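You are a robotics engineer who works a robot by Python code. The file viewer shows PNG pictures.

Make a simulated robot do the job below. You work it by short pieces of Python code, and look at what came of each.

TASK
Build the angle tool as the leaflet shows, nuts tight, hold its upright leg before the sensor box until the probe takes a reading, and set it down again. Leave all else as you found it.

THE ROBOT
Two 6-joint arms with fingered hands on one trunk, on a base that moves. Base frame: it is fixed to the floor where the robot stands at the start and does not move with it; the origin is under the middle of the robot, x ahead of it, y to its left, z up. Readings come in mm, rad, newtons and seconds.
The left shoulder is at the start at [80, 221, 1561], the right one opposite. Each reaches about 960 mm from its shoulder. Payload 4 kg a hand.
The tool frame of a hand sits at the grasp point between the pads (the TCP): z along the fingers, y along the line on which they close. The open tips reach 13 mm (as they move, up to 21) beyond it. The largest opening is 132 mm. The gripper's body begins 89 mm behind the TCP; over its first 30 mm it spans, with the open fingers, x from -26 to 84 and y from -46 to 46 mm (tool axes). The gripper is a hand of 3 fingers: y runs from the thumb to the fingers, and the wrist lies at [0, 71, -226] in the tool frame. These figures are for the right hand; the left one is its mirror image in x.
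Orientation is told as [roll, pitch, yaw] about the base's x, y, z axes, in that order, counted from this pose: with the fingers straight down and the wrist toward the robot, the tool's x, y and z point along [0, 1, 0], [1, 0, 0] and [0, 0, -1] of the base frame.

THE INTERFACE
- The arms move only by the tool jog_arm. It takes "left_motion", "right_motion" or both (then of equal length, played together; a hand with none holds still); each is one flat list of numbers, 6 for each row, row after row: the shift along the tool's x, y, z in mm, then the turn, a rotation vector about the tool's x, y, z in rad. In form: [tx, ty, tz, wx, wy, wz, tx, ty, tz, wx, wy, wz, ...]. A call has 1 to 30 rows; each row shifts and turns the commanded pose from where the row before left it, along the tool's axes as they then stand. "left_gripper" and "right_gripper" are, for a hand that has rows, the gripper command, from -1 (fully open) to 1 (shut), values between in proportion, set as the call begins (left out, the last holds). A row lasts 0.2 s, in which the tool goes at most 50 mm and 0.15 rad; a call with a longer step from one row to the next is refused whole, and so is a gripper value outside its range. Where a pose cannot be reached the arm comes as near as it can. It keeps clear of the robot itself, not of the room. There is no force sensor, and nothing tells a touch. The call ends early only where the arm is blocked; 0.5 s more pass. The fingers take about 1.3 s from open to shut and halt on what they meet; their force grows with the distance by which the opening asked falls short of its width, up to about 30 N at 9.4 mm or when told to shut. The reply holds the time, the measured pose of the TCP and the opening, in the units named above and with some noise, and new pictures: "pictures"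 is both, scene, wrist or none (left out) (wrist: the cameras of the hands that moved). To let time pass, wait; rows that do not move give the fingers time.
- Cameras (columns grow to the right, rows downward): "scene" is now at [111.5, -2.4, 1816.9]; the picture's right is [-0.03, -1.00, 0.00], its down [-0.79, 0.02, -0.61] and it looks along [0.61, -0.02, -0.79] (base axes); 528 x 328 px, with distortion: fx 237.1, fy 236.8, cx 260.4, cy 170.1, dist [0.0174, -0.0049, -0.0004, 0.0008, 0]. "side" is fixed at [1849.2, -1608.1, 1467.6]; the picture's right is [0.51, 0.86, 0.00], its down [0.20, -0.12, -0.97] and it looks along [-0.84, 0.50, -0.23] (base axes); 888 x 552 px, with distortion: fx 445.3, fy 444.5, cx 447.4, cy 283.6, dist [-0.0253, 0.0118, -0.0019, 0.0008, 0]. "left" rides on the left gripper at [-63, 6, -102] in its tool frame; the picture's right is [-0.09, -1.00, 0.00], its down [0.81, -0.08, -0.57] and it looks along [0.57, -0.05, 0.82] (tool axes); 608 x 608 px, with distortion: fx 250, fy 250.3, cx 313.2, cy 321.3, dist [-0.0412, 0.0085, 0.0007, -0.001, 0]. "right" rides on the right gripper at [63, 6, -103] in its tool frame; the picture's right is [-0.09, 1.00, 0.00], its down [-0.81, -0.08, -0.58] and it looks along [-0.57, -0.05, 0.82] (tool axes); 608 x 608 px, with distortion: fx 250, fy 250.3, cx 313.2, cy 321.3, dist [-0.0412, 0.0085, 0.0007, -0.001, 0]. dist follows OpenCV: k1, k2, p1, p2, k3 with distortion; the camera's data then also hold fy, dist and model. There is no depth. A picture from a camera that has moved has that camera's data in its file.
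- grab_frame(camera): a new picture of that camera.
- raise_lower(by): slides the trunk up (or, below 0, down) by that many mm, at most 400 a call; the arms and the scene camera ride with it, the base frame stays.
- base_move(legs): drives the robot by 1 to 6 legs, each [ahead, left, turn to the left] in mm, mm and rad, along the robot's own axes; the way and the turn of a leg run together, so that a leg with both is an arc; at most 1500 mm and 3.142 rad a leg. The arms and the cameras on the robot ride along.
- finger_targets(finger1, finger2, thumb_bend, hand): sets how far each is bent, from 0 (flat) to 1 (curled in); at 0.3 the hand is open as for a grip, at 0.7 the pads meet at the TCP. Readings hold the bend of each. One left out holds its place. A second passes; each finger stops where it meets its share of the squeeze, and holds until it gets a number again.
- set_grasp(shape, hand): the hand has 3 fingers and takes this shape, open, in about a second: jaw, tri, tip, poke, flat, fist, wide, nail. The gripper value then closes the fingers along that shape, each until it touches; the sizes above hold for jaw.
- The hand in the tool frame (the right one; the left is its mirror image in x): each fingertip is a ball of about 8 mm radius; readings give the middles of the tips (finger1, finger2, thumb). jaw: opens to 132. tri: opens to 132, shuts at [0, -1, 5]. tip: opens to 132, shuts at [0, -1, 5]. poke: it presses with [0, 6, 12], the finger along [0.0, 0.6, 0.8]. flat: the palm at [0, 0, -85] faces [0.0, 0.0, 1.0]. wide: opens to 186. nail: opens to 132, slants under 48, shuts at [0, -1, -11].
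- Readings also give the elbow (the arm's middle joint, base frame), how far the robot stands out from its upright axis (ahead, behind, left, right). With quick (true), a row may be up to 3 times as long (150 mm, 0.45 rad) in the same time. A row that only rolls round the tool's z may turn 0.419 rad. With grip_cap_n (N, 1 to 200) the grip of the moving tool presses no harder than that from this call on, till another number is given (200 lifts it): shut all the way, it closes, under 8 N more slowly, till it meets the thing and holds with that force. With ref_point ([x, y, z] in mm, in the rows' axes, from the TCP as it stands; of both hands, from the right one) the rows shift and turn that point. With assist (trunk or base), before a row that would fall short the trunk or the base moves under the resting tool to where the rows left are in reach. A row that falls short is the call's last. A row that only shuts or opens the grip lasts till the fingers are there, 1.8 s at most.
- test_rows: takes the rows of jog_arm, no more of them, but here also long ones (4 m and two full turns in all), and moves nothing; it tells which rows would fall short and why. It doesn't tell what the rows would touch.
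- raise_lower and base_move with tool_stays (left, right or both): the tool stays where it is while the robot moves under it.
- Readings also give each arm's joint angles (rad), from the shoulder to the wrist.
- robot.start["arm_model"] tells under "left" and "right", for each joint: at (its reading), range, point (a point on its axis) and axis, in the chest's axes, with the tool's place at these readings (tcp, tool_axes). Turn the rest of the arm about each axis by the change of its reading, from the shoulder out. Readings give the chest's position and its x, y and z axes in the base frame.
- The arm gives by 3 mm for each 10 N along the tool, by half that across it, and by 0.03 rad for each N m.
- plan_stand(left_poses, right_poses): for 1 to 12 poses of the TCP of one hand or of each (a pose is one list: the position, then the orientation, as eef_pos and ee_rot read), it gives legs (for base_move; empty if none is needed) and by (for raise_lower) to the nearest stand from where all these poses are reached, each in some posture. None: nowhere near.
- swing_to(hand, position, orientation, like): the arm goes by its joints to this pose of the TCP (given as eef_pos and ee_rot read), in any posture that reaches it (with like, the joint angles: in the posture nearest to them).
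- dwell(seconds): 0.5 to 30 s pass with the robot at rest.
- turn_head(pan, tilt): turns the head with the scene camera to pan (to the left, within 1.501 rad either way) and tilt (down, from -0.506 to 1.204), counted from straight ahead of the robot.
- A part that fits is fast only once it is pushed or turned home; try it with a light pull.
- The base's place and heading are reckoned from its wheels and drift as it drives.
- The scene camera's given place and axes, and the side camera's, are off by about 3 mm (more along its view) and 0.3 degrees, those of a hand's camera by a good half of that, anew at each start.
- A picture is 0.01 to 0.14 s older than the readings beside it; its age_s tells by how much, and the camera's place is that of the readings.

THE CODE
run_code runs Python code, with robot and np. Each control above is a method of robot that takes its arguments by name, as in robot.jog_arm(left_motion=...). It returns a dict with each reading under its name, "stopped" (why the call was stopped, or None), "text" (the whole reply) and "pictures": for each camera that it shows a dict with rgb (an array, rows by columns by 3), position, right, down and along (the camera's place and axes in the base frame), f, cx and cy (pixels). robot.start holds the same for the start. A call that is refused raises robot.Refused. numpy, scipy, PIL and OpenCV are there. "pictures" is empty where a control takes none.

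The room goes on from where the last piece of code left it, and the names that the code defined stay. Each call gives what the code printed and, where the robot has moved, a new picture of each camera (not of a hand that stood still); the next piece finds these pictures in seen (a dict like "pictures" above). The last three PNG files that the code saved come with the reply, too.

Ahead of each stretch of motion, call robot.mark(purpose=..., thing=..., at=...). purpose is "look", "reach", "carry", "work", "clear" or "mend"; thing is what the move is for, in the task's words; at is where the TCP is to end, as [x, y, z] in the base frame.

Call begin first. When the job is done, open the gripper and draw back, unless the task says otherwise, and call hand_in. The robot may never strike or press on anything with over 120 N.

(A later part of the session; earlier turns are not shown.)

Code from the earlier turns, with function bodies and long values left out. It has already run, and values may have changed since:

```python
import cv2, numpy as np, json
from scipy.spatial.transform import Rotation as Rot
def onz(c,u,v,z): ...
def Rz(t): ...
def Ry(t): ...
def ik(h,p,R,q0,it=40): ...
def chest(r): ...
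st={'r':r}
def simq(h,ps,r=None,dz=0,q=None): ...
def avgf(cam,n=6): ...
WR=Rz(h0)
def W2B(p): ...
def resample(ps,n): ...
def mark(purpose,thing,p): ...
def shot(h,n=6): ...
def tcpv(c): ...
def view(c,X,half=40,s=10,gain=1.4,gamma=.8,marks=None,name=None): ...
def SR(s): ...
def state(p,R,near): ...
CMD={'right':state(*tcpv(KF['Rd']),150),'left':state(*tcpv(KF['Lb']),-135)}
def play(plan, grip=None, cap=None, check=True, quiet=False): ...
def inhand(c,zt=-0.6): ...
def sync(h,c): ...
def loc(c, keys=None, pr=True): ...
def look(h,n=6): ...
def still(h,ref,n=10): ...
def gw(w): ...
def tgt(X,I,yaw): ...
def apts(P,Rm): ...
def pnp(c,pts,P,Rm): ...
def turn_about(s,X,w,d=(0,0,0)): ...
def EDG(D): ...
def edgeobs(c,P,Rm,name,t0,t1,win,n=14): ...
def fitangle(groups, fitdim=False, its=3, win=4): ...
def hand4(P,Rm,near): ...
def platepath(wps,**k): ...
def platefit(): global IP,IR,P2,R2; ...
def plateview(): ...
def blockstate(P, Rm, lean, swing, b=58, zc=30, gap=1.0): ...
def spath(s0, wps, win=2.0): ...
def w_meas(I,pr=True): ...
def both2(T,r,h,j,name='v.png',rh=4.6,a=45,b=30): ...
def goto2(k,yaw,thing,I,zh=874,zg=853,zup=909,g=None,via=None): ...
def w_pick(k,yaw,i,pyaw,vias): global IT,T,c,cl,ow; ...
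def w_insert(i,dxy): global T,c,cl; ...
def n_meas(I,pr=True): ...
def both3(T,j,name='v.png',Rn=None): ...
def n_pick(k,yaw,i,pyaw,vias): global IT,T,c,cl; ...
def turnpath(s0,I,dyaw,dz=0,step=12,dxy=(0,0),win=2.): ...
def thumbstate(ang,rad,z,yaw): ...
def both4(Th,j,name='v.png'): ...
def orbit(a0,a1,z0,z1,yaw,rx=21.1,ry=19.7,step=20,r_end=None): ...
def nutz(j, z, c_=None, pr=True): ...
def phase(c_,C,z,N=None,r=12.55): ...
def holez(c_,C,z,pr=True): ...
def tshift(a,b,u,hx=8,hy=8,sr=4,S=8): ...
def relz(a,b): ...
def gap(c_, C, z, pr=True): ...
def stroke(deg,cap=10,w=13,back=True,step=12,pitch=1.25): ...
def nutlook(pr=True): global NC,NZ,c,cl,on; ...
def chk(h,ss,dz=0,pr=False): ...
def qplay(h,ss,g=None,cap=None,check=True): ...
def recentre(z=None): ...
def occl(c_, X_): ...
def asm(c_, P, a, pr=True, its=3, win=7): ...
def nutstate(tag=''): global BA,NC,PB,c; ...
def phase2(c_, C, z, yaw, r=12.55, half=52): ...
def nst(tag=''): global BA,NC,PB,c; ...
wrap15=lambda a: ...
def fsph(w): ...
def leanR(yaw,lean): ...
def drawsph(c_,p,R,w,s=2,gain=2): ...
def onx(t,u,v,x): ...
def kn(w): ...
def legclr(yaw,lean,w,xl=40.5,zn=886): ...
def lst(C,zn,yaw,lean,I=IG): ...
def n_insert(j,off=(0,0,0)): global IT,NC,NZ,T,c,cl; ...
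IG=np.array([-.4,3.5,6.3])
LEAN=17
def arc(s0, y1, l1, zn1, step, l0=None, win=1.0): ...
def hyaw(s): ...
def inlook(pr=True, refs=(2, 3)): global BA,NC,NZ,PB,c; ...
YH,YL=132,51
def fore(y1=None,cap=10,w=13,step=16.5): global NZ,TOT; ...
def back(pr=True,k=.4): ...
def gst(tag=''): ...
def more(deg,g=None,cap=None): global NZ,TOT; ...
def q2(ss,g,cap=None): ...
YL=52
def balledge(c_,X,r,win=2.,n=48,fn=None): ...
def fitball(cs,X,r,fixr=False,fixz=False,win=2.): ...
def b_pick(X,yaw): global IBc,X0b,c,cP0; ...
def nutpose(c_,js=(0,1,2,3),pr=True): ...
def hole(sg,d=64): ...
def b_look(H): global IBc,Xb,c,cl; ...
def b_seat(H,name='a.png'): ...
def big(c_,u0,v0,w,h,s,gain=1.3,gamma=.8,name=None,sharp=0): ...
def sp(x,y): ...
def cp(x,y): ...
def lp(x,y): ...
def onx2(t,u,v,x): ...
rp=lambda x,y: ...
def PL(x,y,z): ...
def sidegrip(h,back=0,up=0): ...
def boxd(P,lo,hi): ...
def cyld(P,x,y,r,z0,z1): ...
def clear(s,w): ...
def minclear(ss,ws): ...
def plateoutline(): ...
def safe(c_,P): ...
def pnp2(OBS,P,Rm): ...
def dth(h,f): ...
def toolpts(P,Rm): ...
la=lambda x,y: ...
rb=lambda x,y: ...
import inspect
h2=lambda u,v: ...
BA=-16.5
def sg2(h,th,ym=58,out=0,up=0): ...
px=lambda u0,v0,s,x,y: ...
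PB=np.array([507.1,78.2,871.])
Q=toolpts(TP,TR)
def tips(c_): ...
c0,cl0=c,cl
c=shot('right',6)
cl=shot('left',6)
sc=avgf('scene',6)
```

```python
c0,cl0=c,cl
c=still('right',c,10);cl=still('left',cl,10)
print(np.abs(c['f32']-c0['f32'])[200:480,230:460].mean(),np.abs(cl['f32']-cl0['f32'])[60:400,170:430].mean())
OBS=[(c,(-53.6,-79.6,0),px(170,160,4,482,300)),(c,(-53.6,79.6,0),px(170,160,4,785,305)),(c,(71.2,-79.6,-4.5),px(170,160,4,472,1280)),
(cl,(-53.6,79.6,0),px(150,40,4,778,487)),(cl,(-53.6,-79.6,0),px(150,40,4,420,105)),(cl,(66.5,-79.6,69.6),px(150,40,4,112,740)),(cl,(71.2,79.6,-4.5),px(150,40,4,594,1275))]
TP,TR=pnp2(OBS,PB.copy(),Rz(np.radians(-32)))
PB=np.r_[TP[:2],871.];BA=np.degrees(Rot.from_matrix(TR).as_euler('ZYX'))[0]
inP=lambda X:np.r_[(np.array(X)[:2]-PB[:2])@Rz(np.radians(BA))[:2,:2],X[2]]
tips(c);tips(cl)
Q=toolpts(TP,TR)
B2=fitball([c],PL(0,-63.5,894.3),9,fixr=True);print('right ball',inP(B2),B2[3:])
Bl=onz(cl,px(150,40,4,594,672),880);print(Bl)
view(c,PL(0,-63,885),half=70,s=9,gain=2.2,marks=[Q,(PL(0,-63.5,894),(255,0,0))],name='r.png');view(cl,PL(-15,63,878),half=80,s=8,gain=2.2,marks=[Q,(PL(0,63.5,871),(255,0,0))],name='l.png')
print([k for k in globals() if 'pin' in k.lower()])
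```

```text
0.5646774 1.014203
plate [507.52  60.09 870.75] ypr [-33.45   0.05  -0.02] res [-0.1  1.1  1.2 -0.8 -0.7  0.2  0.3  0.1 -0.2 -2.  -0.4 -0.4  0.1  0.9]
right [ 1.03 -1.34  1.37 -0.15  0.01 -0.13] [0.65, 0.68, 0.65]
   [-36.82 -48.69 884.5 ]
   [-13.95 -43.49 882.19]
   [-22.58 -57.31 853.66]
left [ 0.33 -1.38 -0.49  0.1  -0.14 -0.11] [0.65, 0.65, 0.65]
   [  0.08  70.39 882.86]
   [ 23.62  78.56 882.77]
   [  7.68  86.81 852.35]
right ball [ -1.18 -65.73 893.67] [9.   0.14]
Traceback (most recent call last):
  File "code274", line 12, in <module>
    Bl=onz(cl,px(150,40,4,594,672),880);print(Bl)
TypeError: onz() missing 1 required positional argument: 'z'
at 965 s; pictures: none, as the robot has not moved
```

```python
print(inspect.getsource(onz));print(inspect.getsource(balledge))
view(c,PL(0,-63,885),half=70,s=9,gain=2.2,marks=[Q,(PL(0,-63.5,894),(255,0,0))],name='r.png');view(cl,PL(-15,63,878),half=80,s=8,gain=2.2,marks=[Q,(PL(0,63.5,871),(255,0,0))],name='l.png')
import types
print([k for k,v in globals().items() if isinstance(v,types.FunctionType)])
```

```text
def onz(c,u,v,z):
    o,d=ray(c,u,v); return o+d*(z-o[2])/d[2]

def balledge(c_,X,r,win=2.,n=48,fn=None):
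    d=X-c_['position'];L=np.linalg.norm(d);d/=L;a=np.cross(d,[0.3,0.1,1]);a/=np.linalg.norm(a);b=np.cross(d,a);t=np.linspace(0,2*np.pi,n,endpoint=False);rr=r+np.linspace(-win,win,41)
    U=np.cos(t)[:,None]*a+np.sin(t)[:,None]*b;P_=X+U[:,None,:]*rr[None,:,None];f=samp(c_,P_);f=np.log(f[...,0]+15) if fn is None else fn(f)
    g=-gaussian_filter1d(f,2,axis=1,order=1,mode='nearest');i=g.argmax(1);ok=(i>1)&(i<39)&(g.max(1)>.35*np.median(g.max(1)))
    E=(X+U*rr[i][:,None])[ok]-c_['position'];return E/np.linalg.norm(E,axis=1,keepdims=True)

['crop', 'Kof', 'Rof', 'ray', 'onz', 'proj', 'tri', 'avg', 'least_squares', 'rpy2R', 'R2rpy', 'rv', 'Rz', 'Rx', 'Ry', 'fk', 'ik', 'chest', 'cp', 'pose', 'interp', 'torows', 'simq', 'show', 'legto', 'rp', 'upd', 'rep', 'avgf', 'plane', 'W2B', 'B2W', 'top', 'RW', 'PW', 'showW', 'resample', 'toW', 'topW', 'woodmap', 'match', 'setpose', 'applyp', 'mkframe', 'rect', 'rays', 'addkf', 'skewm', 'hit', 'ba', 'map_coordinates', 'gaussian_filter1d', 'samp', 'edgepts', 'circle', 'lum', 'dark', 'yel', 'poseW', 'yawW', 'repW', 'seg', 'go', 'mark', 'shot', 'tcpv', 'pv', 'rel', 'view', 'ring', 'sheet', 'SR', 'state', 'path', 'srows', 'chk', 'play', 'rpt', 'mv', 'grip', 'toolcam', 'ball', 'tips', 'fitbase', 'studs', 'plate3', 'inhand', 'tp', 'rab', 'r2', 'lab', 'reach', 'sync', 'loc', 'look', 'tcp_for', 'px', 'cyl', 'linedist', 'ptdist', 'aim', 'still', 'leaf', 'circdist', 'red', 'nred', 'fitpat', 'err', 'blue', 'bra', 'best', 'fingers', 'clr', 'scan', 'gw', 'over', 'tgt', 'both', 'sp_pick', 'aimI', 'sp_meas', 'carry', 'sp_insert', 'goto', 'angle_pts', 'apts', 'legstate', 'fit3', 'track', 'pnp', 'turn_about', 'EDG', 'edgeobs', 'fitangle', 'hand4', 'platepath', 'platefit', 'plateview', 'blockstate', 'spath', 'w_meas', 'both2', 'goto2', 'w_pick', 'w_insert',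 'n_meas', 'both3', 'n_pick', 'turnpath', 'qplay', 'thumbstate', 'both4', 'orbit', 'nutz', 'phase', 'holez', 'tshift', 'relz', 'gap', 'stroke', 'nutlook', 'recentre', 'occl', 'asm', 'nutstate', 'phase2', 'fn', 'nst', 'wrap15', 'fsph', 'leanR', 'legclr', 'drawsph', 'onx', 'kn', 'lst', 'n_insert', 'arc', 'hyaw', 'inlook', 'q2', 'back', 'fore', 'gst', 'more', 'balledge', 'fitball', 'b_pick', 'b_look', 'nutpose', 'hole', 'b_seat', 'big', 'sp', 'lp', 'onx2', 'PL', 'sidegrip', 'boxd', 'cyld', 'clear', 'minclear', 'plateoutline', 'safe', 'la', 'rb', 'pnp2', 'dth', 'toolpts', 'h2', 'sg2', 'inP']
at 965 s; pictures: r.png, l.png
```

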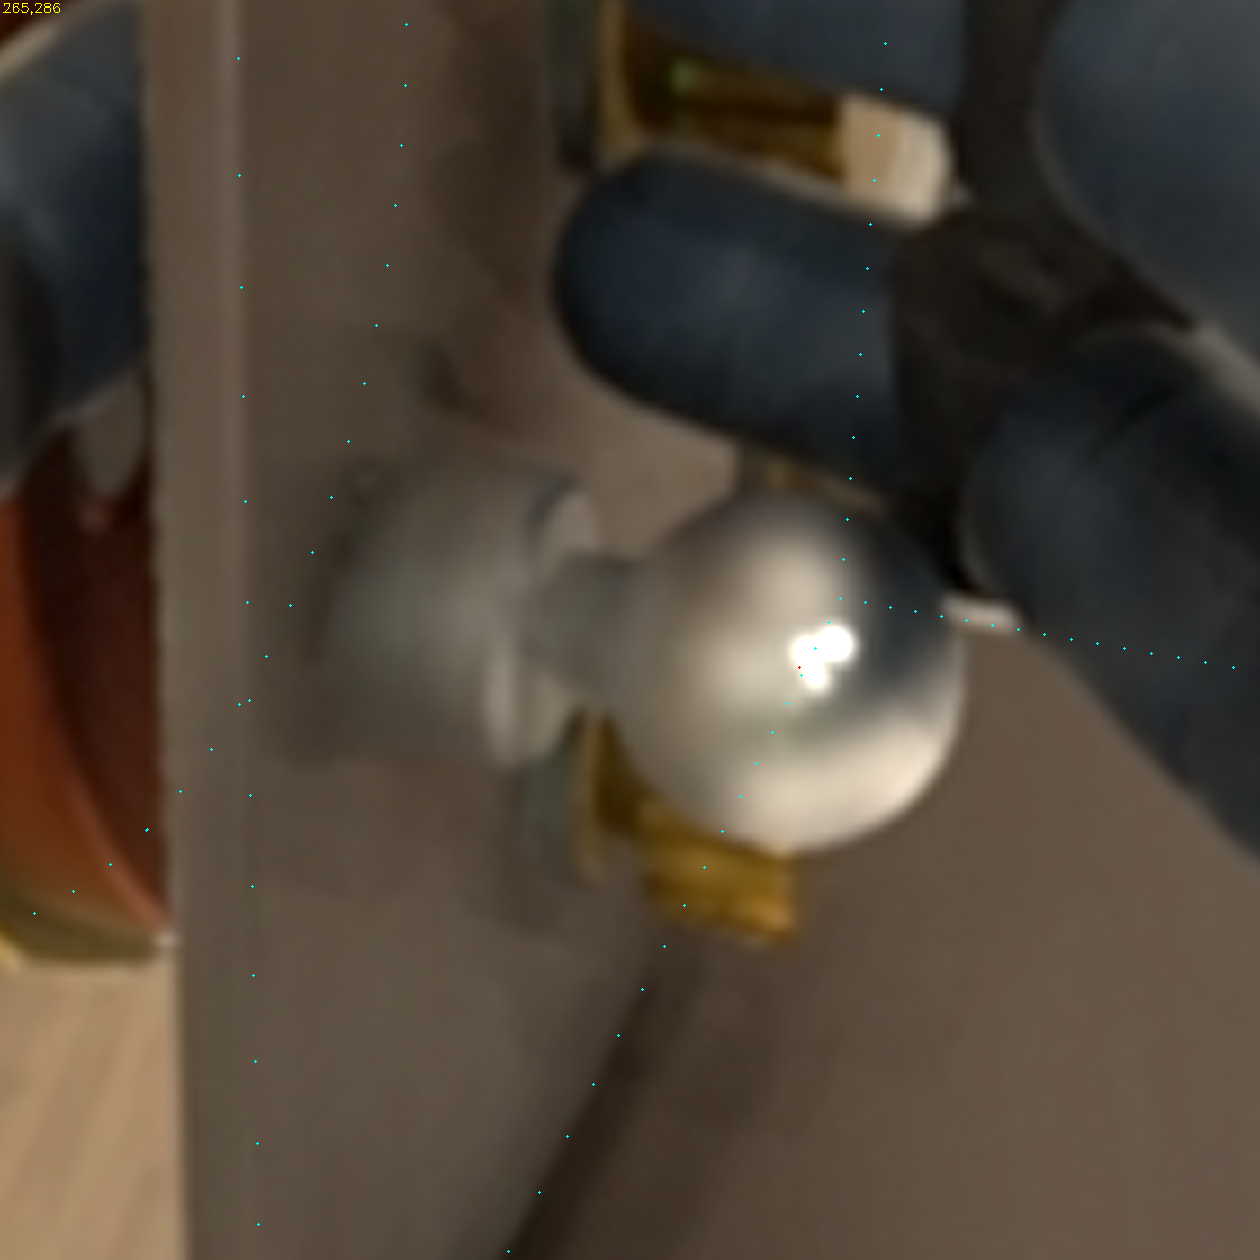

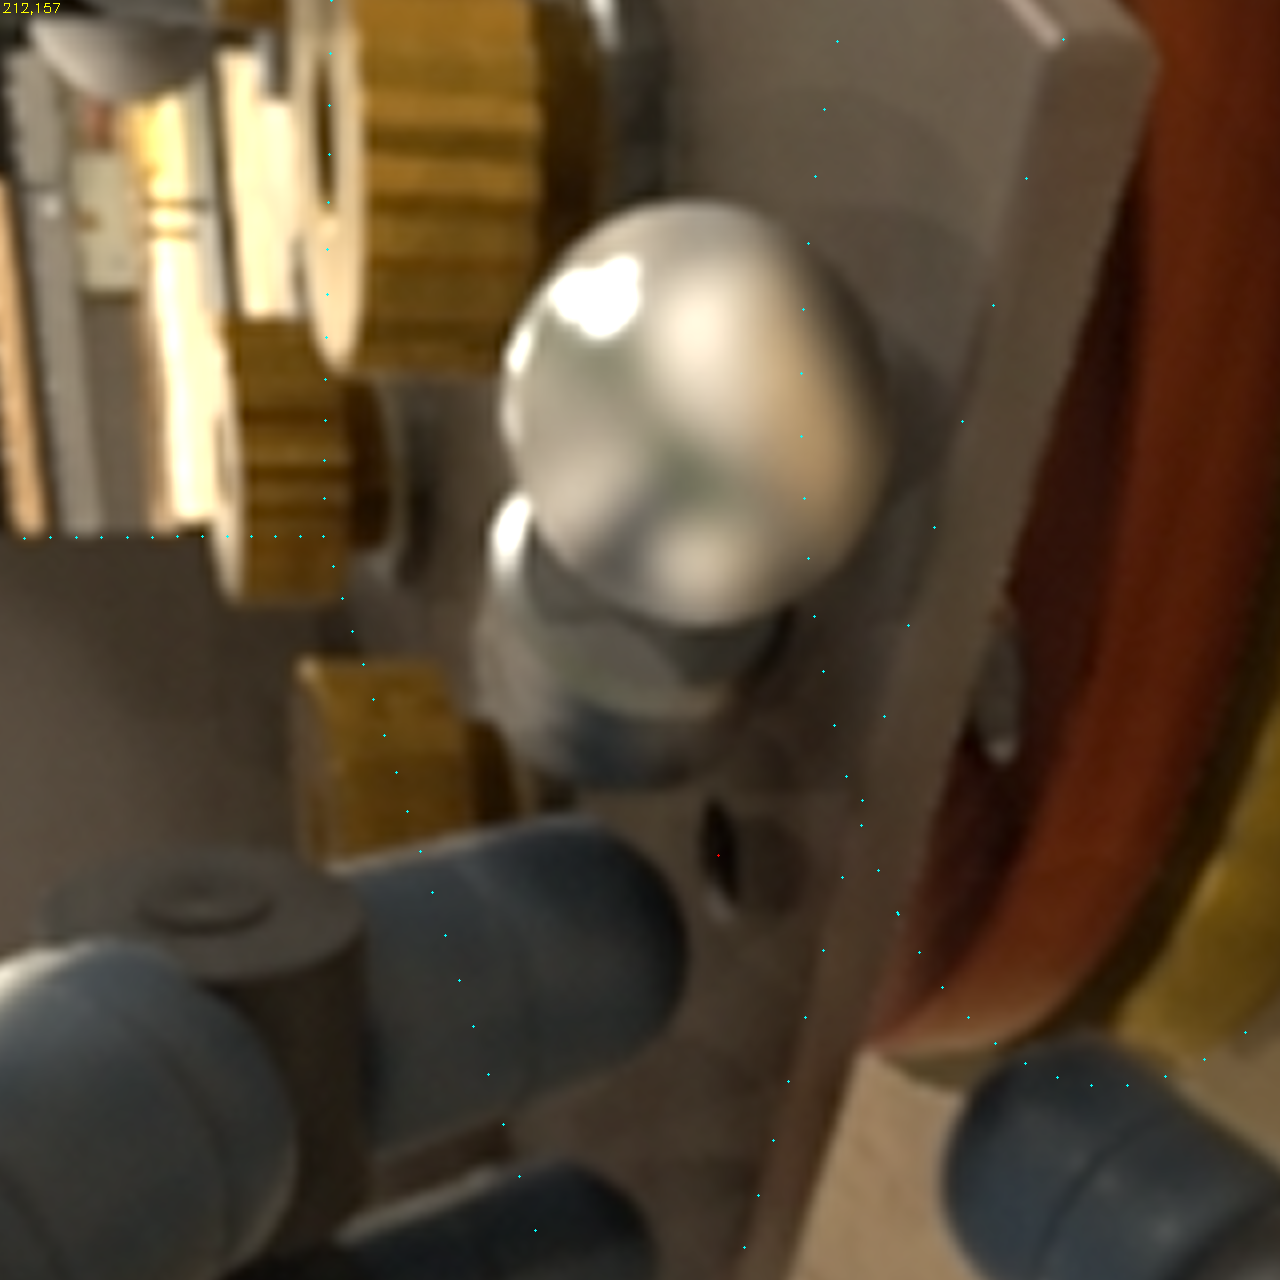

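```python
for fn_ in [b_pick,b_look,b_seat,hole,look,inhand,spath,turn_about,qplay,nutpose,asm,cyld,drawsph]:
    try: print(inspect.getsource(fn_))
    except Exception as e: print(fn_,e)
Bl=fitball([cl],onz(cl,*px(212,157,8,695,412),880),9,fixr=True);print(inP(Bl),Bl)
print(inP(onz(cl,*px(212,157,8,695,412),879.9)))
```

```text
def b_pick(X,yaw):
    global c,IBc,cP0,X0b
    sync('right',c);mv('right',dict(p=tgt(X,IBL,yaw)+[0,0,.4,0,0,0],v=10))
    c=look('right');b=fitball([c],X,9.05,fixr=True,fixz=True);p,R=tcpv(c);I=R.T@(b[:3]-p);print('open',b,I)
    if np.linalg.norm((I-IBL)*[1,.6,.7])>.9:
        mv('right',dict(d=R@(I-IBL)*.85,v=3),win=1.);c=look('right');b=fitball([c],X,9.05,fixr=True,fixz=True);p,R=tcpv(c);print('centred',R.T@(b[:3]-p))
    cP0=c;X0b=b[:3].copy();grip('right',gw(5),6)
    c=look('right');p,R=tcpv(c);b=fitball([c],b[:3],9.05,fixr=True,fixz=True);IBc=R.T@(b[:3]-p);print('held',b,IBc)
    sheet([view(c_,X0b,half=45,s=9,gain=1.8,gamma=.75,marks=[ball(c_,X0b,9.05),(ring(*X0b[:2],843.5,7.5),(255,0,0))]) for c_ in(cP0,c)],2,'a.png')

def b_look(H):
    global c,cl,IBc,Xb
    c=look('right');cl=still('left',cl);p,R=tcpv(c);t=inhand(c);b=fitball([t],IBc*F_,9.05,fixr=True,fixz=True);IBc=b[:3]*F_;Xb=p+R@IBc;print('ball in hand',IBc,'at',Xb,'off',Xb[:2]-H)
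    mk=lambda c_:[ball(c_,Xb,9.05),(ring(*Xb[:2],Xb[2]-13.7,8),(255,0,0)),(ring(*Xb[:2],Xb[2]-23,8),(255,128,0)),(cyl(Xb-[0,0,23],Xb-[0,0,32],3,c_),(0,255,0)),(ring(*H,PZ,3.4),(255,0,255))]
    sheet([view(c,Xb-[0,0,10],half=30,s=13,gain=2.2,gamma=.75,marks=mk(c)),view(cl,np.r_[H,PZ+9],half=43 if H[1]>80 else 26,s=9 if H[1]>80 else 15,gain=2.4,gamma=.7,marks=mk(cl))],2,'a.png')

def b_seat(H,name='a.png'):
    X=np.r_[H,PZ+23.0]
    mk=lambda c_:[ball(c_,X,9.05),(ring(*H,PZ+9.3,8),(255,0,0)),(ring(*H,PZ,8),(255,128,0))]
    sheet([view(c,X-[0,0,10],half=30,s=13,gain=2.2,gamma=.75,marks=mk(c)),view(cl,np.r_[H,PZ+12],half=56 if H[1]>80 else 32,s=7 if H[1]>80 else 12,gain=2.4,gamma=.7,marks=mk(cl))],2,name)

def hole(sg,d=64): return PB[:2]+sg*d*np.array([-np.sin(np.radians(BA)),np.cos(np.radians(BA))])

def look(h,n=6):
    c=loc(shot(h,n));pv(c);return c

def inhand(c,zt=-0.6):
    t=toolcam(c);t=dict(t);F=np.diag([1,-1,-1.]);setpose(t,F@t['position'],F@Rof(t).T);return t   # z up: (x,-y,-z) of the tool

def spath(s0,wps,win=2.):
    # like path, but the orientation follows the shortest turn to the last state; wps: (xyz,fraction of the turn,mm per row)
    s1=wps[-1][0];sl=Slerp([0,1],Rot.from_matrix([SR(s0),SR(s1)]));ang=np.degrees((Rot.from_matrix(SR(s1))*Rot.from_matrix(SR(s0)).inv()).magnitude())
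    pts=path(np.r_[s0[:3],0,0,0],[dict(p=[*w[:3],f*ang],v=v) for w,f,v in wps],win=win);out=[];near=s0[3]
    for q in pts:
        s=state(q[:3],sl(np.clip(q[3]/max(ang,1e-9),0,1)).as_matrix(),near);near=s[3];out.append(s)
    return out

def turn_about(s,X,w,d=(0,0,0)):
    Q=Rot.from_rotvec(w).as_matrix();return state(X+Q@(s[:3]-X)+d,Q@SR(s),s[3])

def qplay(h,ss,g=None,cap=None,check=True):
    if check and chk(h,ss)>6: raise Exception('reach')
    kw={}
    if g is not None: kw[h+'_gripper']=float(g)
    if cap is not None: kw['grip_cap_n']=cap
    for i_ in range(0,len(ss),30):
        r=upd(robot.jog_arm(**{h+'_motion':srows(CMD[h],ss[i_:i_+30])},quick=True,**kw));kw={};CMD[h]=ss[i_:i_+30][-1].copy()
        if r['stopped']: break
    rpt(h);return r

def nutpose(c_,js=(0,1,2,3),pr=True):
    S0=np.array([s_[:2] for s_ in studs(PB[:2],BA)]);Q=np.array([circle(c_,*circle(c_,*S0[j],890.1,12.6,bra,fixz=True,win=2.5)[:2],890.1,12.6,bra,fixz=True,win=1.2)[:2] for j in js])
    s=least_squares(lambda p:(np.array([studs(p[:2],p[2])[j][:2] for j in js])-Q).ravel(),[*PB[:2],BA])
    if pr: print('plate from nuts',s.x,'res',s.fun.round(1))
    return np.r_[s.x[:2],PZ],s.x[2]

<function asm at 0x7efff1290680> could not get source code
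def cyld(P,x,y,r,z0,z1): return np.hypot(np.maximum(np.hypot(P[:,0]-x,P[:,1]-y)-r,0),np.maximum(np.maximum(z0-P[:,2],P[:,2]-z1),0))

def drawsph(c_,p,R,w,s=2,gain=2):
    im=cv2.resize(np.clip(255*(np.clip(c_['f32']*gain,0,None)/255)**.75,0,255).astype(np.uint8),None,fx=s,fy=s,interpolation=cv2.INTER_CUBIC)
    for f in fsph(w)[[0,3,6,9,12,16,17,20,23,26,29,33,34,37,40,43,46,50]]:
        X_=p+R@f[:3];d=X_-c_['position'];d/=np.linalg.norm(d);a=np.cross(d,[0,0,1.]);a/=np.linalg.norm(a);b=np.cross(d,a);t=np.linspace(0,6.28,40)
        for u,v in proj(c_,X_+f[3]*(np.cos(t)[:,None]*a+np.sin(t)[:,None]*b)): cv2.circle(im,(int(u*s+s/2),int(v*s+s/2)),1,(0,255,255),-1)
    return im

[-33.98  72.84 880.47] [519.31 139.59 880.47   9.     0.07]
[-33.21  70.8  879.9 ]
at 965 s; pictures: none, as the robot has not moved
```

```python
print('IG',IG)
def hs(h,head,slant,roll=0):
    # handshake pose: fingers point to heading, slanted down; camera up; roll>0 lifts the thumb
    a=np.radians(head);b=np.radians(slant);z=np.array([np.cos(a)*np.cos(b),np.sin(a)*np.cos(b),-np.sin(b)]);up=np.array([np.cos(a)*np.sin(b),np.sin(a)*np.sin(b),np.cos(b)])
    x=up if h=='right' else -up;y=np.cross(z,x);r=np.radians(roll);y=np.cos(r)*y-np.sin(r)*up;return np.c_[np.cross(y,z),y,z]
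def ikw(h,p,R,q=None,chz=None):
    cp_,cR=chest(st['r']);cp_=cp_.copy()
    if chz: cp_[2]=chz
    q,er=ik(h,cR.T@(W2B(p)+[0,0,4]-cp_),cR.T@WR@R,st['r'][h+'_joint angles'] if q is None else q,120);return q.round(2),round(er,1)
for sl in(20,30,40): print('pick',sl,ikw('left',[519,140,880],hs('left',-54,sl)))
for ba_ in(-33.5,-15,0):
    for h,sg in(('left',1),('right',-1)):
        for dy in(0,15):
            X=np.r_[PB[:2]+Rz(np.radians(ba_))[:2,:2]@[8,sg*58],852];R=hs(h,ba_-sg*(90-dy),10,8);print('fork',ba_,h,dy,ikw(h,X,R),'wrist',(X+R@[0,71,-226]).round())
```

```text
IG [-0.4  3.5  6.3]
pick 20 (array([ 0.42,  0.  ,  0.  ,  1.09,  1.08, -1.89, -0.39]), np.float64(0.0))
pick 30 (array([ 0.37, -0.04,  0.  ,  1.26,  1.  , -1.87, -0.18]), np.float64(0.0))
pick 40 (array([ 0.31, -0.06,  0.  ,  1.39,  0.92, -1.87,  0.01]), np.float64(0.0))
fork -33.5 left 0 (array([ 0.07,  0.71,  0.  ,  0.12,  0.28, -1.88, -1.14]), np.float64(111.2)) wrist [729. 252. 882.]
fork -33.5 left 15 (array([ 0.15,  0.68,  0.  ,  0.06,  0.47, -1.88, -1.05]), np.float64(86.4)) wrist [684. 294. 882.]
fork -33.5 right 0 (array([-0.02,  0.02,  0.  ,  0.78,  1.48, -1.6 , -0.55]), np.float64(0.0)) wrist [ 417. -219.  882.]
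fork -33.5 right 15 (array([-0.14, -0.13,  0.  ,  0.94,  1.74, -1.33, -0.55]), np.float64(0.0)) wrist [ 361. -194.  882.]
fork -15 left 0 (array([ 0.19,  0.65,  0.  ,  0.08,  0.49, -1.89, -1.04]), np.float64(77.2)) wrist [656. 312. 882.]
fork -15 left 15 (array([ 0.27,  0.61,  0.  ,  0.03,  0.67, -1.89, -0.97]), np.float64(51.2)) wrist [601. 338. 882.]
fork -15 right 0 (array([ 0.03,  0.25,  0.  ,  0.55,  1.2 , -1.86, -0.62]), np.float64(12.8)) wrist [ 510. -233.  882.]
fork -15 right 15 (array([ 0.01,  0.13,  0.  ,  0.63,  1.41, -1.66, -0.6 ]), np.float64(0.0)) wrist [ 449. -227.  882.]
fork 0 left 0 (array([ 0.28,  0.59,  0.  ,  0.05,  0.66, -1.9 , -0.98]), np.float64(47.0)) wrist [586. 342. 882.]
fork 0 left 15 (array([ 0.35,  0.54,  0.  ,  0.03,  0.84, -1.9 , -0.94]), np.float64(28.4)) wrist [525. 353. 882.]
fork 0 right 0 (array([-0.  ,  0.39,  0.  ,  0.43,  0.98, -2.01, -0.7 ]), np.float64(54.2)) wrist [ 586. -222.  882.]
fork 0 right 15 (array([ 0.03,  0.44,  0.  ,  0.18,  1.16, -1.79, -0.78]), np.float64(29.0)) wrist [ 525. -233.  882.]
at 965 s; pictures: none, as the robot has not moved
```

```python
for ba_ in(0,-15):
  for dy in(0,10,20,45):
    for sl in(10,20):
      row=[]
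      for chz in(1480,1400,1320,1240):
        o_=[]
        for h,sg in(('left',1),('right',-1)):
            X=np.r_[PB[:2]+Rz(np.radians(ba_))[:2,:2]@[8,sg*58],852];R=hs(h,ba_-sg*(90-dy),sl,8);q,er=ikw(h,X,R,q=[0,.3,0,1.,1.,-1.8,-.7],chz=chz);o_.append('%4.0f(%.2f)'%(er,q[5]))
        row.append('/'.join(o_))
      print(ba_,dy,sl,' | '.join(row))
```

```text
0 0 10   20(-2.01)/  16(-1.94) |  134(-2.01)/  57(-2.01) |  186(-2.01)/  81(-2.01) |  192(-2.01)/  84(-2.01)
0 0 20   42(-2.01)/   0(-2.00) |  137(-2.01)/  52(-2.01) |  184(-2.01)/  79(-2.01) |  193(-2.01)/  88(-2.01)
0 10 10   13(-1.97)/   0(-1.93) |  106(-2.01)/  16(-2.01) |  138(-2.01)/  30(-2.01) |  140(-2.01)/  32(-2.01)
0 10 20   42(-2.01)/   0(-1.93) |  103(-2.01)/  10(-2.01) |  136(-2.01)/  29(-2.01) |  142(-2.01)/  37(-2.01)
0 20 10   19(-2.01)/   0(-1.84) |   68(-2.01)/   0(-1.91) |   88(-2.01)/   0(-1.94) |   89(-2.01)/   0(-1.94)
0 20 20   19(-2.01)/   0(-1.81) |   61(-2.01)/   0(-1.88) |   86(-2.01)/   0(-1.93) |   92(-2.01)/   0(-1.96)
0 45 10    0(-1.80)/   0(-1.41) |    0(-1.84)/   0(-1.41) |    0(-1.87)/   0(-1.41) |    0(-1.88)/   0(-1.42)
0 45 20    0(-1.75)/   0(-1.34) |    0(-1.81)/   0(-1.37) |    0(-1.86)/   0(-1.41) |    0(-1.89)/   0(-1.46)
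-15 0 10   90(-2.00)/   0(-1.91) |   94(-2.01)/   0(-1.99) |  232(-2.01)/   5(-2.01) |  264(-2.01)/   7(-2.01)
-15 0 20   29(-2.01)/   0(-1.88) |  149(-2.01)/   0(-1.97) |  238(-2.01)/   4(-2.01) |  264(-2.01)/  12(-2.01)
-15 10 10   36(-2.01)/   0(-1.78) |  126(-2.01)/   0(-1.82) |  198(-2.01)/   0(-1.85) |  211(-2.01)/   0(-1.85)
-15 10 20   16(-2.01)/   0(-1.73) |  140(-2.01)/   0(-1.80) |  197(-2.01)/   0(-1.84) |  212(-2.01)/   0(-1.88)
-15 20 10   17(-2.01)/   0(-1.61) |  112(-2.01)/   0(-1.63) |  153(-2.01)/   0(-1.64) |  158(-2.01)/   0(-1.65)
-15 20 20   32(-2.01)/   0(-1.55) |  112(-2.01)/   0(-1.60) |  151(-2.01)/   0(-1.64) |  160(-2.01)/   0(-1.68)
-15 45 10    0(-1.97)/   0(-1.04) |   16(-2.01)/   0(-0.97) |   28(-2.01)/   0(-0.95) |   29(-2.01)/   0(-0.96)
-15 45 20    0(-1.94)/   0(-0.94) |    8(-2.01)/   0(-0.93) |   26(-2.01)/   0(-0.96) |   34(-2.01)/   0(-1.02)
at 965 s; pictures: none, as the robot has not moved
```

```python
PIN={'B':np.array([519.0,139.0,880.1]),'a':np.array([np.cos(np.radians(-54)),np.sin(np.radians(-54)),-.05])}
def pinsph(B,a): a=a/np.linalg.norm(a);return np.array([[*B,9.05],[*(B+a*16),8.3],[*(B+a*20.5),8.3],[*(B+a*29),3]])
def clr2(s,w,pins=(-1,),loose=True,F=None):
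    F=kn(w) if F is None else F;P=s[:3]+F[:,:3]@SR(s).T;Q=P.copy();Q[:,:2]=(P[:,:2]-PB[:2])@Rz(np.radians(BA))[:2,:2];o={}
    o['plate']=boxd(Q,np.array([-53.6,-79.6,866.5]),np.array([71.2,79.6,871.]));o['leg']=boxd(Q,np.array([66.5,-79.6,866.5]),np.array([71.2,79.6,941]))
    o['pin']=np.min([np.minimum(np.linalg.norm(Q-[0,64*g,894],axis=1)-9.05,np.minimum(cyld(Q,0,64*g,8,871,880.3),cyld(Q,0,64*g,3,862,890))) for g in pins],0)
    o['nut']=np.min([cyld(Q,x,y,12.6,871,890.2) for x in(26,-26) for y in(28,-28)],0);o['spacer']=np.min([cyld(Q,x,y,10,846,867) for x in(26,-26) for y in(28,-28)],0)
    o['base']=np.minimum(cyld(Q,0,0,64.7,820,833.4),cyld(Q,0,0,58.5,833,846));o['bench']=P[:,2]-820.3;o['board']=boxd(P,np.array([447,-290,820.]),np.array([657,-53,836.]))
    if loose: o['loose']=np.min([np.linalg.norm(P-q[:3],axis=1)-q[3] for q in pinsph(PIN['B'],PIN['a'])],0)
    return {k:round(float((v-F[:,3]).min()),1) for k,v in o.items()}
near=lambda d,t=8:{k:v for k,v in d.items() if v<t}
sync('left',cl);sync('right',c)
RP=hs('left',-54,27);IB=np.array([.4,4.,6.5])
sPre=state(PIN['B']-RP@(IB+[0,0,32])+[0,0,3],RP,-20);print(sPre)
s0=CMD['left'];ny=Rz(np.radians(BA))@[0,1,0]
def wp(p,s1,f,v): return (np.r_[p,s1[3:]],f,v)
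PLf=spath(s0,[wp(s0[:3]+ny*26+[0,0,1],sPre,0,12),wp(np.array([572,185,895.]),sPre,.3,22),wp(np.array([525,197,908.]),sPre,.8,22),(sPre,1,14)])
s0=CMD['right'];sH=np.array([466,8,955,73.5,0,0.])
PR=spath(s0,[wp(s0[:3]+[-14,-1.2,-.5],sH,0,5),wp(s0[:3]+[-62,-10,-.5],sH,0,18),wp(s0[:3]+[-66,-22,45],sH,.3,25),(sH,1,25)])
n=max(len(PLf),len(PR));PLf,PR=resample(PLf,n),resample(PR,n);print(n,chk('left',PLf),chk('right',PR))
for a_,b_ in zip(PLf,PR): print(a_[:3].round(),near(clr2(a_,26)),'|',b_[:3].round(),near(clr2(b_,16)))
```

```text
[495.71 164.25 900.94  18.25 -57.8  -31.58]
[563.78 130.22 869.32 -95.96 -68.32  15.26] [ 0.19  0.38  0.79  0.45 -1.43 -2.17] 0.0
[568.41 137.23 869.64 -95.96 -68.32  15.26] [ 0.2   0.4   0.75  0.45 -1.42 -2.19] 0.0
[573.69 146.4  870.71 -94.99 -68.65  14.92] [ 0.22  0.43  0.69  0.45 -1.42 -2.2 ] 0.0
[575.64 154.45 873.87 -90.86 -70.03  13.4 ] [ 0.24  0.46  0.65  0.45 -1.44 -2.15] 0.0
[574.94 161.61 878.7  -84.33 -71.98  10.75] [ 0.27  0.46  0.64  0.45 -1.49 -2.07] 0.0
[574.05 168.7  883.64 -77.78 -73.65   7.82] [ 0.3   0.46  0.63  0.46 -1.54 -1.98] 0.0
[573.16 175.8  888.59 -71.35 -74.96   4.73] [ 0.32  0.46  0.63  0.46 -1.6  -1.89] 0.0
[571.63 182.13 893.08 -65.02 -75.9    1.51] [ 0.35  0.45  0.65  0.48 -1.65 -1.79] 0.0
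[567.91 185.85 896.   -58.73 -76.49  -1.79] [ 0.37  0.42  0.68  0.5  -1.71 -1.69] 0.0
[562.42 187.45 897.65 -52.46 -76.72  -5.14] [ 0.39  0.39  0.73  0.52 -1.77 -1.58] 0.0
[556.8  188.88 899.21 -46.16 -76.57  -8.49] [ 0.41  0.35  0.79  0.55 -1.82 -1.47] 0.0
[551.17 190.32 900.76 -39.78 -76.05 -11.8 ] [ 0.43  0.31  0.84  0.58 -1.88 -1.35] 0.0
[545.55 191.75 902.32 -33.29 -75.15 -15.04] [ 0.45  0.26  0.9   0.62 -1.92 -1.22] 0.0
[539.92 193.19 903.87 -26.63 -73.85 -18.16] [ 0.47  0.22  0.96  0.66 -1.97 -1.09] 0.0
[534.3  194.63 905.43 -19.78 -72.14 -21.1 ] [ 0.49  0.18  1.02  0.71 -2.   -0.96] 0.0
[528.56 195.64 906.85 -12.68 -70.03 -23.83] [ 0.5   0.14  1.08  0.76 -2.01 -0.82] 7.2
[521.6  192.29 906.84  -5.34 -67.52 -26.3 ] [ 0.51  0.09  1.15  0.81 -2.01 -0.68] 11.6
[513.21 183.82 905.16   2.27 -64.62 -28.44] [ 0.51  0.03  1.22  0.88 -2.01 -0.53] 10.1
[504.46 174.04 903.05  10.15 -61.36 -30.22] [ 0.5  -0.03  1.28  0.94 -2.01 -0.38] 4.3
[498.   166.82 901.49  16.11 -58.76 -31.27] [ 0.49 -0.07  1.33  0.98 -2.   -0.27] 0.0
[495.71 164.25 900.94  18.25 -57.8  -31.58] [ 0.49 -0.09  1.35  1.   -1.99 -0.23] 0.0
[455.98  24.71 871.02  83.79  68.19 -15.51] [-0.27 -0.25  1.55  0.49 -1.06 -1.2 ] 0.0
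[452.37  24.4  870.89  83.79  68.19 -15.51] [-0.27 -0.26  1.55  0.49 -1.06 -1.2 ] 0.0
[447.38  23.95 870.71  83.79  68.19 -15.51] [-0.28 -0.28  1.56  0.49 -1.06 -1.2 ] 0.0
[438.41  22.63 870.6   83.79  68.19 -15.51] [-0.28 -0.3   1.58  0.49 -1.05 -1.2 ] 0.0
[423.52  20.   870.56  83.79  68.19 -15.51] [-0.29 -0.34  1.61  0.49 -1.04 -1.2 ] 0.0
[406.82  16.76 871.25  83.71  67.86 -15.47] [-0.3  -0.38  1.64  0.49 -1.03 -1.19] 0.0
[396.46  13.1  878.37  82.84  64.53 -15.09] [-0.33 -0.41  1.72  0.41 -1.08 -1.1 ] 0.0
[393.3    8.95 892.79  81.16  57.81 -14.17] [-0.39 -0.42  1.83  0.27 -1.21 -0.96] 0.0
[393.02   5.14 908.06  79.43  50.35 -12.93] [-0.46 -0.4   1.92  0.15 -1.38 -0.84] 0.0
[398.38   3.55 918.81  77.89  42.96 -11.48] [-0.52 -0.35  1.96  0.05 -1.55 -0.76] 0.0
[409.05   4.05 925.33  76.56  35.65  -9.84] [-0.57 -0.27  1.95 -0.04 -1.72 -0.71] 0.0
[420.44   4.84 931.26  75.45  28.42  -8.06] [-0.62 -0.19  1.92 -0.12 -1.88 -0.69] 0.0
[431.83   5.63 937.2   74.59  21.26  -6.15] [-0.65 -0.09  1.86 -0.2  -2.01 -0.69] 1.9
[443.22   6.42 943.13  73.97  14.14  -4.15] [-0.68 -0.    1.79 -0.29 -2.01 -0.71] 39.6
[454.61   7.21 949.07  73.61   7.06  -2.09] [-0.71  0.09  1.7  -0.38 -2.01 -0.74] 73.0
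[463.02   7.79 953.45  73.5    1.85  -0.55] [-0.74  0.16  1.62 -0.45 -2.01 -0.77] 94.1
[466.    8.  955.   73.5  -0.    0. ] [-0.74  0.18  1.59 -0.48 -2.01 -0.78] 100.7
[466.    8.  955.   73.5  -0.    0. ] [-0.74  0.18  1.59 -0.48 -2.01 -0.78] 100.7
[466.    8.  955.   73.5  -0.    0. ] [-0.74  0.18  1.59 -0.48 -2.01 -0.78] 100.7
[466.    8.  955.   73.5  -0.    0. ] [-0.74  0.18  1.59 -0.48 -2.01 -0.78] 100.7
[466.    8.  955.   73.5  -0.    0. ] [-0.74  0.18  1.59 -0.48 -2.01 -0.78] 100.7
21 11.553443092401816 100.73995401583625
[564. 130. 869.] {'bench': 7.0, 'loose': 3.0} | [456.  25. 871.] {'plate': 3.4, 'pin': -0.8, 'nut': -2.7, 'base': -0.2}
[568. 137. 870.] {'bench': 7.4, 'loose': 7.6} | [452.  24. 871.] {'plate': 3.5, 'pin': 0.2, 'nut': -2.2, 'base': 1.3}
[574. 146. 871.] {} | [447.  24. 871.] {'plate': 3.7, 'pin': 2.6, 'nut': -0.5, 'base': 4.5}
[576. 154. 874.] {} | [438.  23. 871.] {'plate': 3.8, 'nut': 5.4}
[575. 162. 879.] {} | [424.  20. 871.] {'plate': 3.8}
[574. 169. 884.] {} | [407.  17. 871.] {'plate': 6.1}
[573. 176. 889.] {} | [396.  13. 878.] {}
[572. 182. 893.] {} | [393.   9. 893.] {}
[568. 186. 896.] {} | [393.   5. 908.] {}
[562. 187. 898.] {} | [398.   4. 919.] {}
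[557. 189. 899.] {} | [409.   4. 925.] {}
[551. 190. 901.] {} | [420.   5. 931.] {}
[546. 192. 902.] {} | [432.   6. 937.] {}
[540. 193. 904.] {} | [443.   6. 943.] {}
[534. 195. 905.] {} | [455.   7. 949.] {}
[529. 196. 907.] {} | [463.   8. 953.] {}
[522. 192. 907.] {} | [466.   8. 955.] {}
[513. 184. 905.] {} | [466.   8. 955.] {}
[504. 174. 903.] {} | [466.   8. 955.] {}
[498. 167. 901.] {} | [466.   8. 955.] {}
[496. 164. 901.] {} | [466.   8. 955.] {}
at 965 s; pictures: none, as the robot has not moved
```

```python
print(YH,YL,LEAN)
HL=PL(0,64,894.3);HR=PL(0,-64,894.3);NR=PL(-26,-28,886)
for chz in(1523,1560,1585):
    print('chest',chz)
    for sl in(20,30,40):
        R=hs('left',-54,sl);print('  pick',sl,[ (lambda t:(t[0][5],t[0][3],float(t[1])))(ikw('left',PIN['B']-R@(IB+[0,0,b_])+[0,0,u_],R,q=[.4,0,0,1.2,1,-1.8,-.2],chz=chz)) for b_,u_ in((0,0),(30,3),(0,30))])
def insR(yaw,tilt): return SR([0,0,0,yaw,0,0])@Ry(np.radians(tilt))
R=insR(36,27);print(R.round(2))
for yaw in(20,36,60,90,120,150,180):
    R=insR(yaw,27);print('ins',yaw,ikw('left',HL-R@IB,R,q=[.4,0,0,1.2,1,-1.8,.5]),ikw('left',HL+[0,0,25]-R@IB,R,q=[.4,0,0,1.2,1,-1.8,.5])[0][5])
for yaw in(40,20,0,-30,-60,-90,-120,-150):
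    R=SR([0,0,0,yaw,0,0]);print('right',yaw,ikw('right',HR,R,q=[0,.2,0,1.2,0,-1.5,np.radians(yaw)]),ikw('right',HR+[0,0,40],R,q=[0,.2,0,1.2,0,-1.5,np.radians(yaw)])[0][5])
```

```text
132 52 17
chest 1523
  pick 20 [(np.float64(-1.9), np.float64(1.13), 0.0), (np.float64(-2.0), np.float64(1.22), 0.0), (np.float64(-1.95), np.float64(1.28), 0.0)]
  pick 30 [(np.float64(-1.89), np.float64(1.3), 0.0), (np.float64(-1.98), np.float64(1.4), 0.0), (np.float64(-1.94), np.float64(1.43), 0.0)]
  pick 40 [(np.float64(-1.89), np.float64(1.43), 0.0), (np.float64(-1.98), np.float64(1.53), 0.0), (np.float64(-1.94), np.float64(1.54), 0.0)]
chest 1560
  pick 20 [(np.float64(-1.83), np.float64(0.91), 0.0), (np.float64(-1.92), np.float64(1.01), 0.0), (np.float64(-1.89), np.float64(1.1), 0.0)]
  pick 30 [(np.float64(-1.82), np.float64(1.12), 0.0), (np.float64(-1.91), np.float64(1.23), 0.0), (np.float64(-1.88), np.float64(1.27), 0.0)]
  pick 40 [(np.float64(-1.81), np.float64(1.27), 0.0), (np.float64(-1.91), np.float64(1.38), 0.0), (np.float64(-1.87), np.float64(1.4), 0.0)]
chest 1585
  pick 20 [(np.float64(-1.76), np.float64(0.69), 0.0), (np.float64(-1.86), np.float64(0.83), 0.0), (np.float64(-1.84), np.float64(0.94), 0.0)]
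  pick 30 [(np.float64(-1.76), np.float64(0.97), 0.0), (np.float64(-1.86), np.float64(1.1), 0.0), (np.float64(-1.83), np.float64(1.15), 0.0)]
  pick 40 [(np.float64(-1.76), np.float64(1.14), 0.0), (np.float64(-1.86), np.float64(1.27), 0.0), (np.float64(-1.82), np.float64(1.29), 0.0)]
[[-0.52  0.81 -0.27]
 [ 0.72  0.59  0.37]
 [ 0.45  0.   -0.89]]
ins 20 (array([-0.35,  0.43,  0.  ,  0.97,  0.19, -2.01,  0.93]), np.float64(61.4)) -2.01
ins 36 (array([-0.29,  0.46,  0.  ,  0.93,  0.36, -2.01,  1.17]), np.float64(36.9)) -2.01
ins 60 (array([-0.19,  0.44,  0.  ,  0.95,  0.57, -1.99,  1.49]), np.float64(0.0)) -2.01
ins 90 (array([-0.08,  0.35,  0.  ,  1.1 ,  0.75, -1.78,  1.86]), np.float64(0.0)) -1.84
ins 120 (array([ 0.01,  0.19,  0.  ,  1.31,  0.82, -1.52,  2.21]), np.float64(0.0)) -1.57
ins 150 (array([ 0.05,  0.02,  0.  ,  1.53,  0.76, -1.2 ,  2.58]), np.float64(0.0)) -1.25
ins 180 (array([ 0.  , -0.15,  0.  ,  1.7 ,  0.48, -0.86,  3.  ]), np.float64(28.9)) -0.93
right 40 (array([-0.63,  0.23,  0.  ,  1.34, -0.05, -2.01, -0.09]), np.float64(81.7)) -2.01
right 20 (array([-0.58,  0.23,  0.  ,  1.34,  0.19, -2.01,  0.29]), np.float64(74.7)) -2.01
right 0 (array([-0.53,  0.2 ,  0.  ,  1.37,  0.4 , -2.01,  0.65]), np.float64(46.0)) -2.01
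right -30 (array([-0.47,  0.13,  0.  ,  1.45,  0.62, -1.94,  1.12]), np.float64(0.0)) -2.01
right -60 (array([-0.44,  0.03,  0.  ,  1.57,  0.7 , -1.65,  1.53]), np.float64(0.0)) -1.74
right -90 (array([-0.46, -0.06,  0.  ,  1.67,  0.64, -1.31,  1.96]), np.float64(0.0)) -1.41
right -120 (array([-0.53, -0.08,  0.  ,  1.73,  0.38, -1.06, -3.  ]), np.float64(163.9)) -1.16
right -150 (array([-0.64, -0.15,  0.  ,  1.76, -0.09, -0.92, -2.99]), np.float64(0.0)) -1.03
at 965 s; pictures: none, as the robot has not moved
```

```python
f2=lambda t:'%s %.0f'%(t[0],t[1])
for yaw in(132,110,90,70,52):
    R=leanR(yaw,17);print(yaw,R[:,2].round(2),f2(ikw('right',HR-R@IG,R)),f2(ikw('right',HR+[0,0,45]-R@IG,R)),f2(ikw('right',NR-R@IG,R)))
RP=hs('left',-45,27)
sPre=state(PIN['B']-RP@(IB+[0,0,28])+[0,0,3],RP,-20);print(sPre)
s0=CMD['left']
PLf=spath(s0,[wp(s0[:3]+ny*24+[0,0,1],sPre,0,14),wp(np.array([568,180,893.]),sPre,.35,24),wp(np.array([522,187,903.]),sPre,.85,24),(sPre,1,16)])
s0=CMD['right'];R=leanR(110,17);sH=state(HR+[0,0,42]-R@IG,R,100)
PR=spath(s0,[wp(s0[:3]+[-14,-1.2,-.5],sH,0,5),wp(s0[:3]+[-60,-10,-.5],sH,0,18),wp(s0[:3]+[-62,-20,45],sH,.35,25),(sH,1,25)])
n=max(len(PLf),len(PR));PLf,PR=resample(PLf,n),resample(PR,n);print(n,chk('left',PLf),chk('right',PR))
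qs=[simq(h,[(W2B(s[:3]),WR@SR(s)) for s in P_]) for h,P_ in(('left',PLf),('right',PR))]
for a_,b_,qa,qb in zip(PLf,PR,*qs): print(a_[:3].round(),qa[0][5].round(2),near(clr2(a_,26)),'|',b_[:3].round(),qb[0][5].round(2),near(clr2(b_,16)))
```

```text
132 [ 0.22  0.2  -0.96] [-0.81 -0.15  0.    1.75 -0.73 -1.41 -1.34] 0 [-0.81 -0.15  0.    1.88 -0.72 -1.51 -1.43] 0 [-0.9  -0.06  0.    1.64 -0.74 -1.46 -1.26] 0
110 [ 0.27  0.1  -0.96] [-0.86 -0.07  0.    1.67 -0.74 -1.71 -1.02] 0 [-0.86 -0.07  0.    1.8  -0.76 -1.8  -1.11] 0 [-0.94  0.03  0.    1.54 -0.73 -1.74 -0.94] 0
90 [ 0.29 -0.   -0.96] [-0.87  0.02  0.    1.57 -0.68 -1.94 -0.74] 0 [-0.87  0.02  0.    1.7  -0.72 -2.01 -0.83] 10 [-0.94  0.12  0.    1.43 -0.65 -1.95 -0.65] 0
70 [ 0.27 -0.1  -0.96] [-0.85  0.11  0.    1.47 -0.55 -2.01 -0.43] 35 [-0.86  0.11  0.    1.62 -0.6  -2.01 -0.51] 73 [-0.92  0.21  0.    1.32 -0.49 -2.01 -0.33] 31
52 [ 0.23 -0.18 -0.96] [-0.82  0.18  0.    1.39 -0.37 -2.01 -0.11] 72 [-0.83  0.18  0.    1.56 -0.42 -2.01 -0.18] 120 [-0.88  0.28  0.    1.23 -0.3  -2.01 -0.01] 60
[494.56 157.78 899.12  24.42 -54.22 -39.05]
21 0.0048298239945273585 0.031098470731012528
[564. 131. 869.] -1.43 {'bench': 7.1, 'loose': 3.2} | [456.  25. 871.] -1.06 {'plate': 3.4, 'pin': -0.8, 'nut': -2.7, 'base': -0.2}
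[569. 139. 870.] -1.42 {'bench': 7.5} | [453.  24. 871.] -1.06 {'plate': 3.5, 'pin': 0.2, 'nut': -2.2, 'base': 1.2}
[574. 148. 872.] -1.43 {} | [448.  24. 871.] -1.06 {'plate': 3.6, 'pin': 2.4, 'nut': -0.6, 'base': 4.2}
[574. 154. 875.] -1.46 {} | [440.  23. 871.] -1.05 {'plate': 3.8, 'pin': 7.5, 'nut': 4.5}
[573. 160. 879.] -1.5 {} | [426.  20. 871.] -1.04 {'plate': 3.8}
[571. 165. 882.] -1.55 {} | [409.  17. 871.] -1.03 {'plate': 5.9}
[570. 170. 886.] -1.6 {} | [399.  14. 876.] -1.05 {}
[569. 176. 890.] -1.65 {} | [397.  11. 887.] -1.11 {}
[566. 179. 893.] -1.71 {} | [396.   8. 900.] -1.2 {}
[562. 181. 894.] -1.76 {} | [397.   6. 911.] -1.3 {}
[556. 182. 896.] -1.8 {} | [404.   5. 919.] -1.4 {}
[551. 183. 897.] -1.85 {} | [415.   4. 923.] -1.5 {}
[546. 183. 898.] -1.88 {} | [426.   4. 927.] -1.58 {}
[540. 184. 899.] -1.91 {} | [437.   4. 931.] -1.65 {}
[535. 185. 900.] -1.93 {} | [449.   3. 934.] -1.72 {}
[529. 186. 901.] -1.95 {} | [460.   3. 938.] -1.76 {}
[524. 185. 902.] -1.95 {} | [468.   3. 941.] -1.79 {}
[515. 180. 902.] -1.94 {} | [471.   3. 942.] -1.8 {}
[505. 169. 901.] -1.9 {} | [471.   3. 942.] -1.8 {}
[497. 161. 900.] -1.87 {} | [471.   3. 942.] -1.8 {}
[495. 158. 899.] -1.85 {} | [471.   3. 942.] -1.8 {}
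at 965 s; pictures: none, as the robot has not moved
```

```python
s0=CMD['right'];R=leanR(118,17);sH=state(HR+[0,0,42]-R@IG,R,100)
PR=resample(spath(s0,[wp(s0[:3]+[-14,-1.2,-.5],sH,0,5),wp(s0[:3]+[-60,-10,-.5],sH,0,18),wp(s0[:3]+[-62,-20,45],sH,.35,25),(sH,1,25)]),len(PLf))
print(min(min(clr2(b_,16).values()) for b_ in PR[4:]))
mark('mend','ball pin',sPre[:3])
play({'left':PLf,'right':PR})
c=look('right',8);cl=look('left',8)
big(cl,150,150,330,330,4,gain=1.8,name='l.png');big(c,100,150,420,400,3,gain=1.8,name='r.png');
```

```text
3.8
left t 969.2 cmd [494.56 157.78 899.12  24.42 -54.22 -39.05] read-cmd [ 0.24  1.18  1.88 -0.46 -0.23 -0.09] w 15.7 tips [[-12.6, 16.1, 5.5], [12.3, 15.7, 4.7], [-0.5, -17.2, 3.8]]
right t 969.2 cmd [471.92   2.55 942.21 119.07   8.17 -14.96] read-cmd [ 1.72  1.7   1.09 -0.06  0.14  0.19] w 17.0 tips [[11.3, 15.6, 4.8], [-11.6, 15.6, 4.8], [0.1, -17.6, 4.3]]
loc n 260 err [0.03 0.08] sd [0.2  0.12 0.25 0.65 0.83 0.34]
vis right [472.48   3.83 943.01] [-16.93  -0.22 117.96] d [ 0.39 -0.98 -0.46  1.13 -1.25 -0.1 ]
loc n 348 err [0.05 0.11] sd [0.08 0.1  0.11 0.44 0.42 0.25]
vis left [491.52 157.76 900.44] [-63.25  -0.25  44.89] d [-3.03 -1.21 -1.88  5.55 -0.55  1.32]
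at 969 s; pictures: scene, right, left, side, l.png, r.png
```

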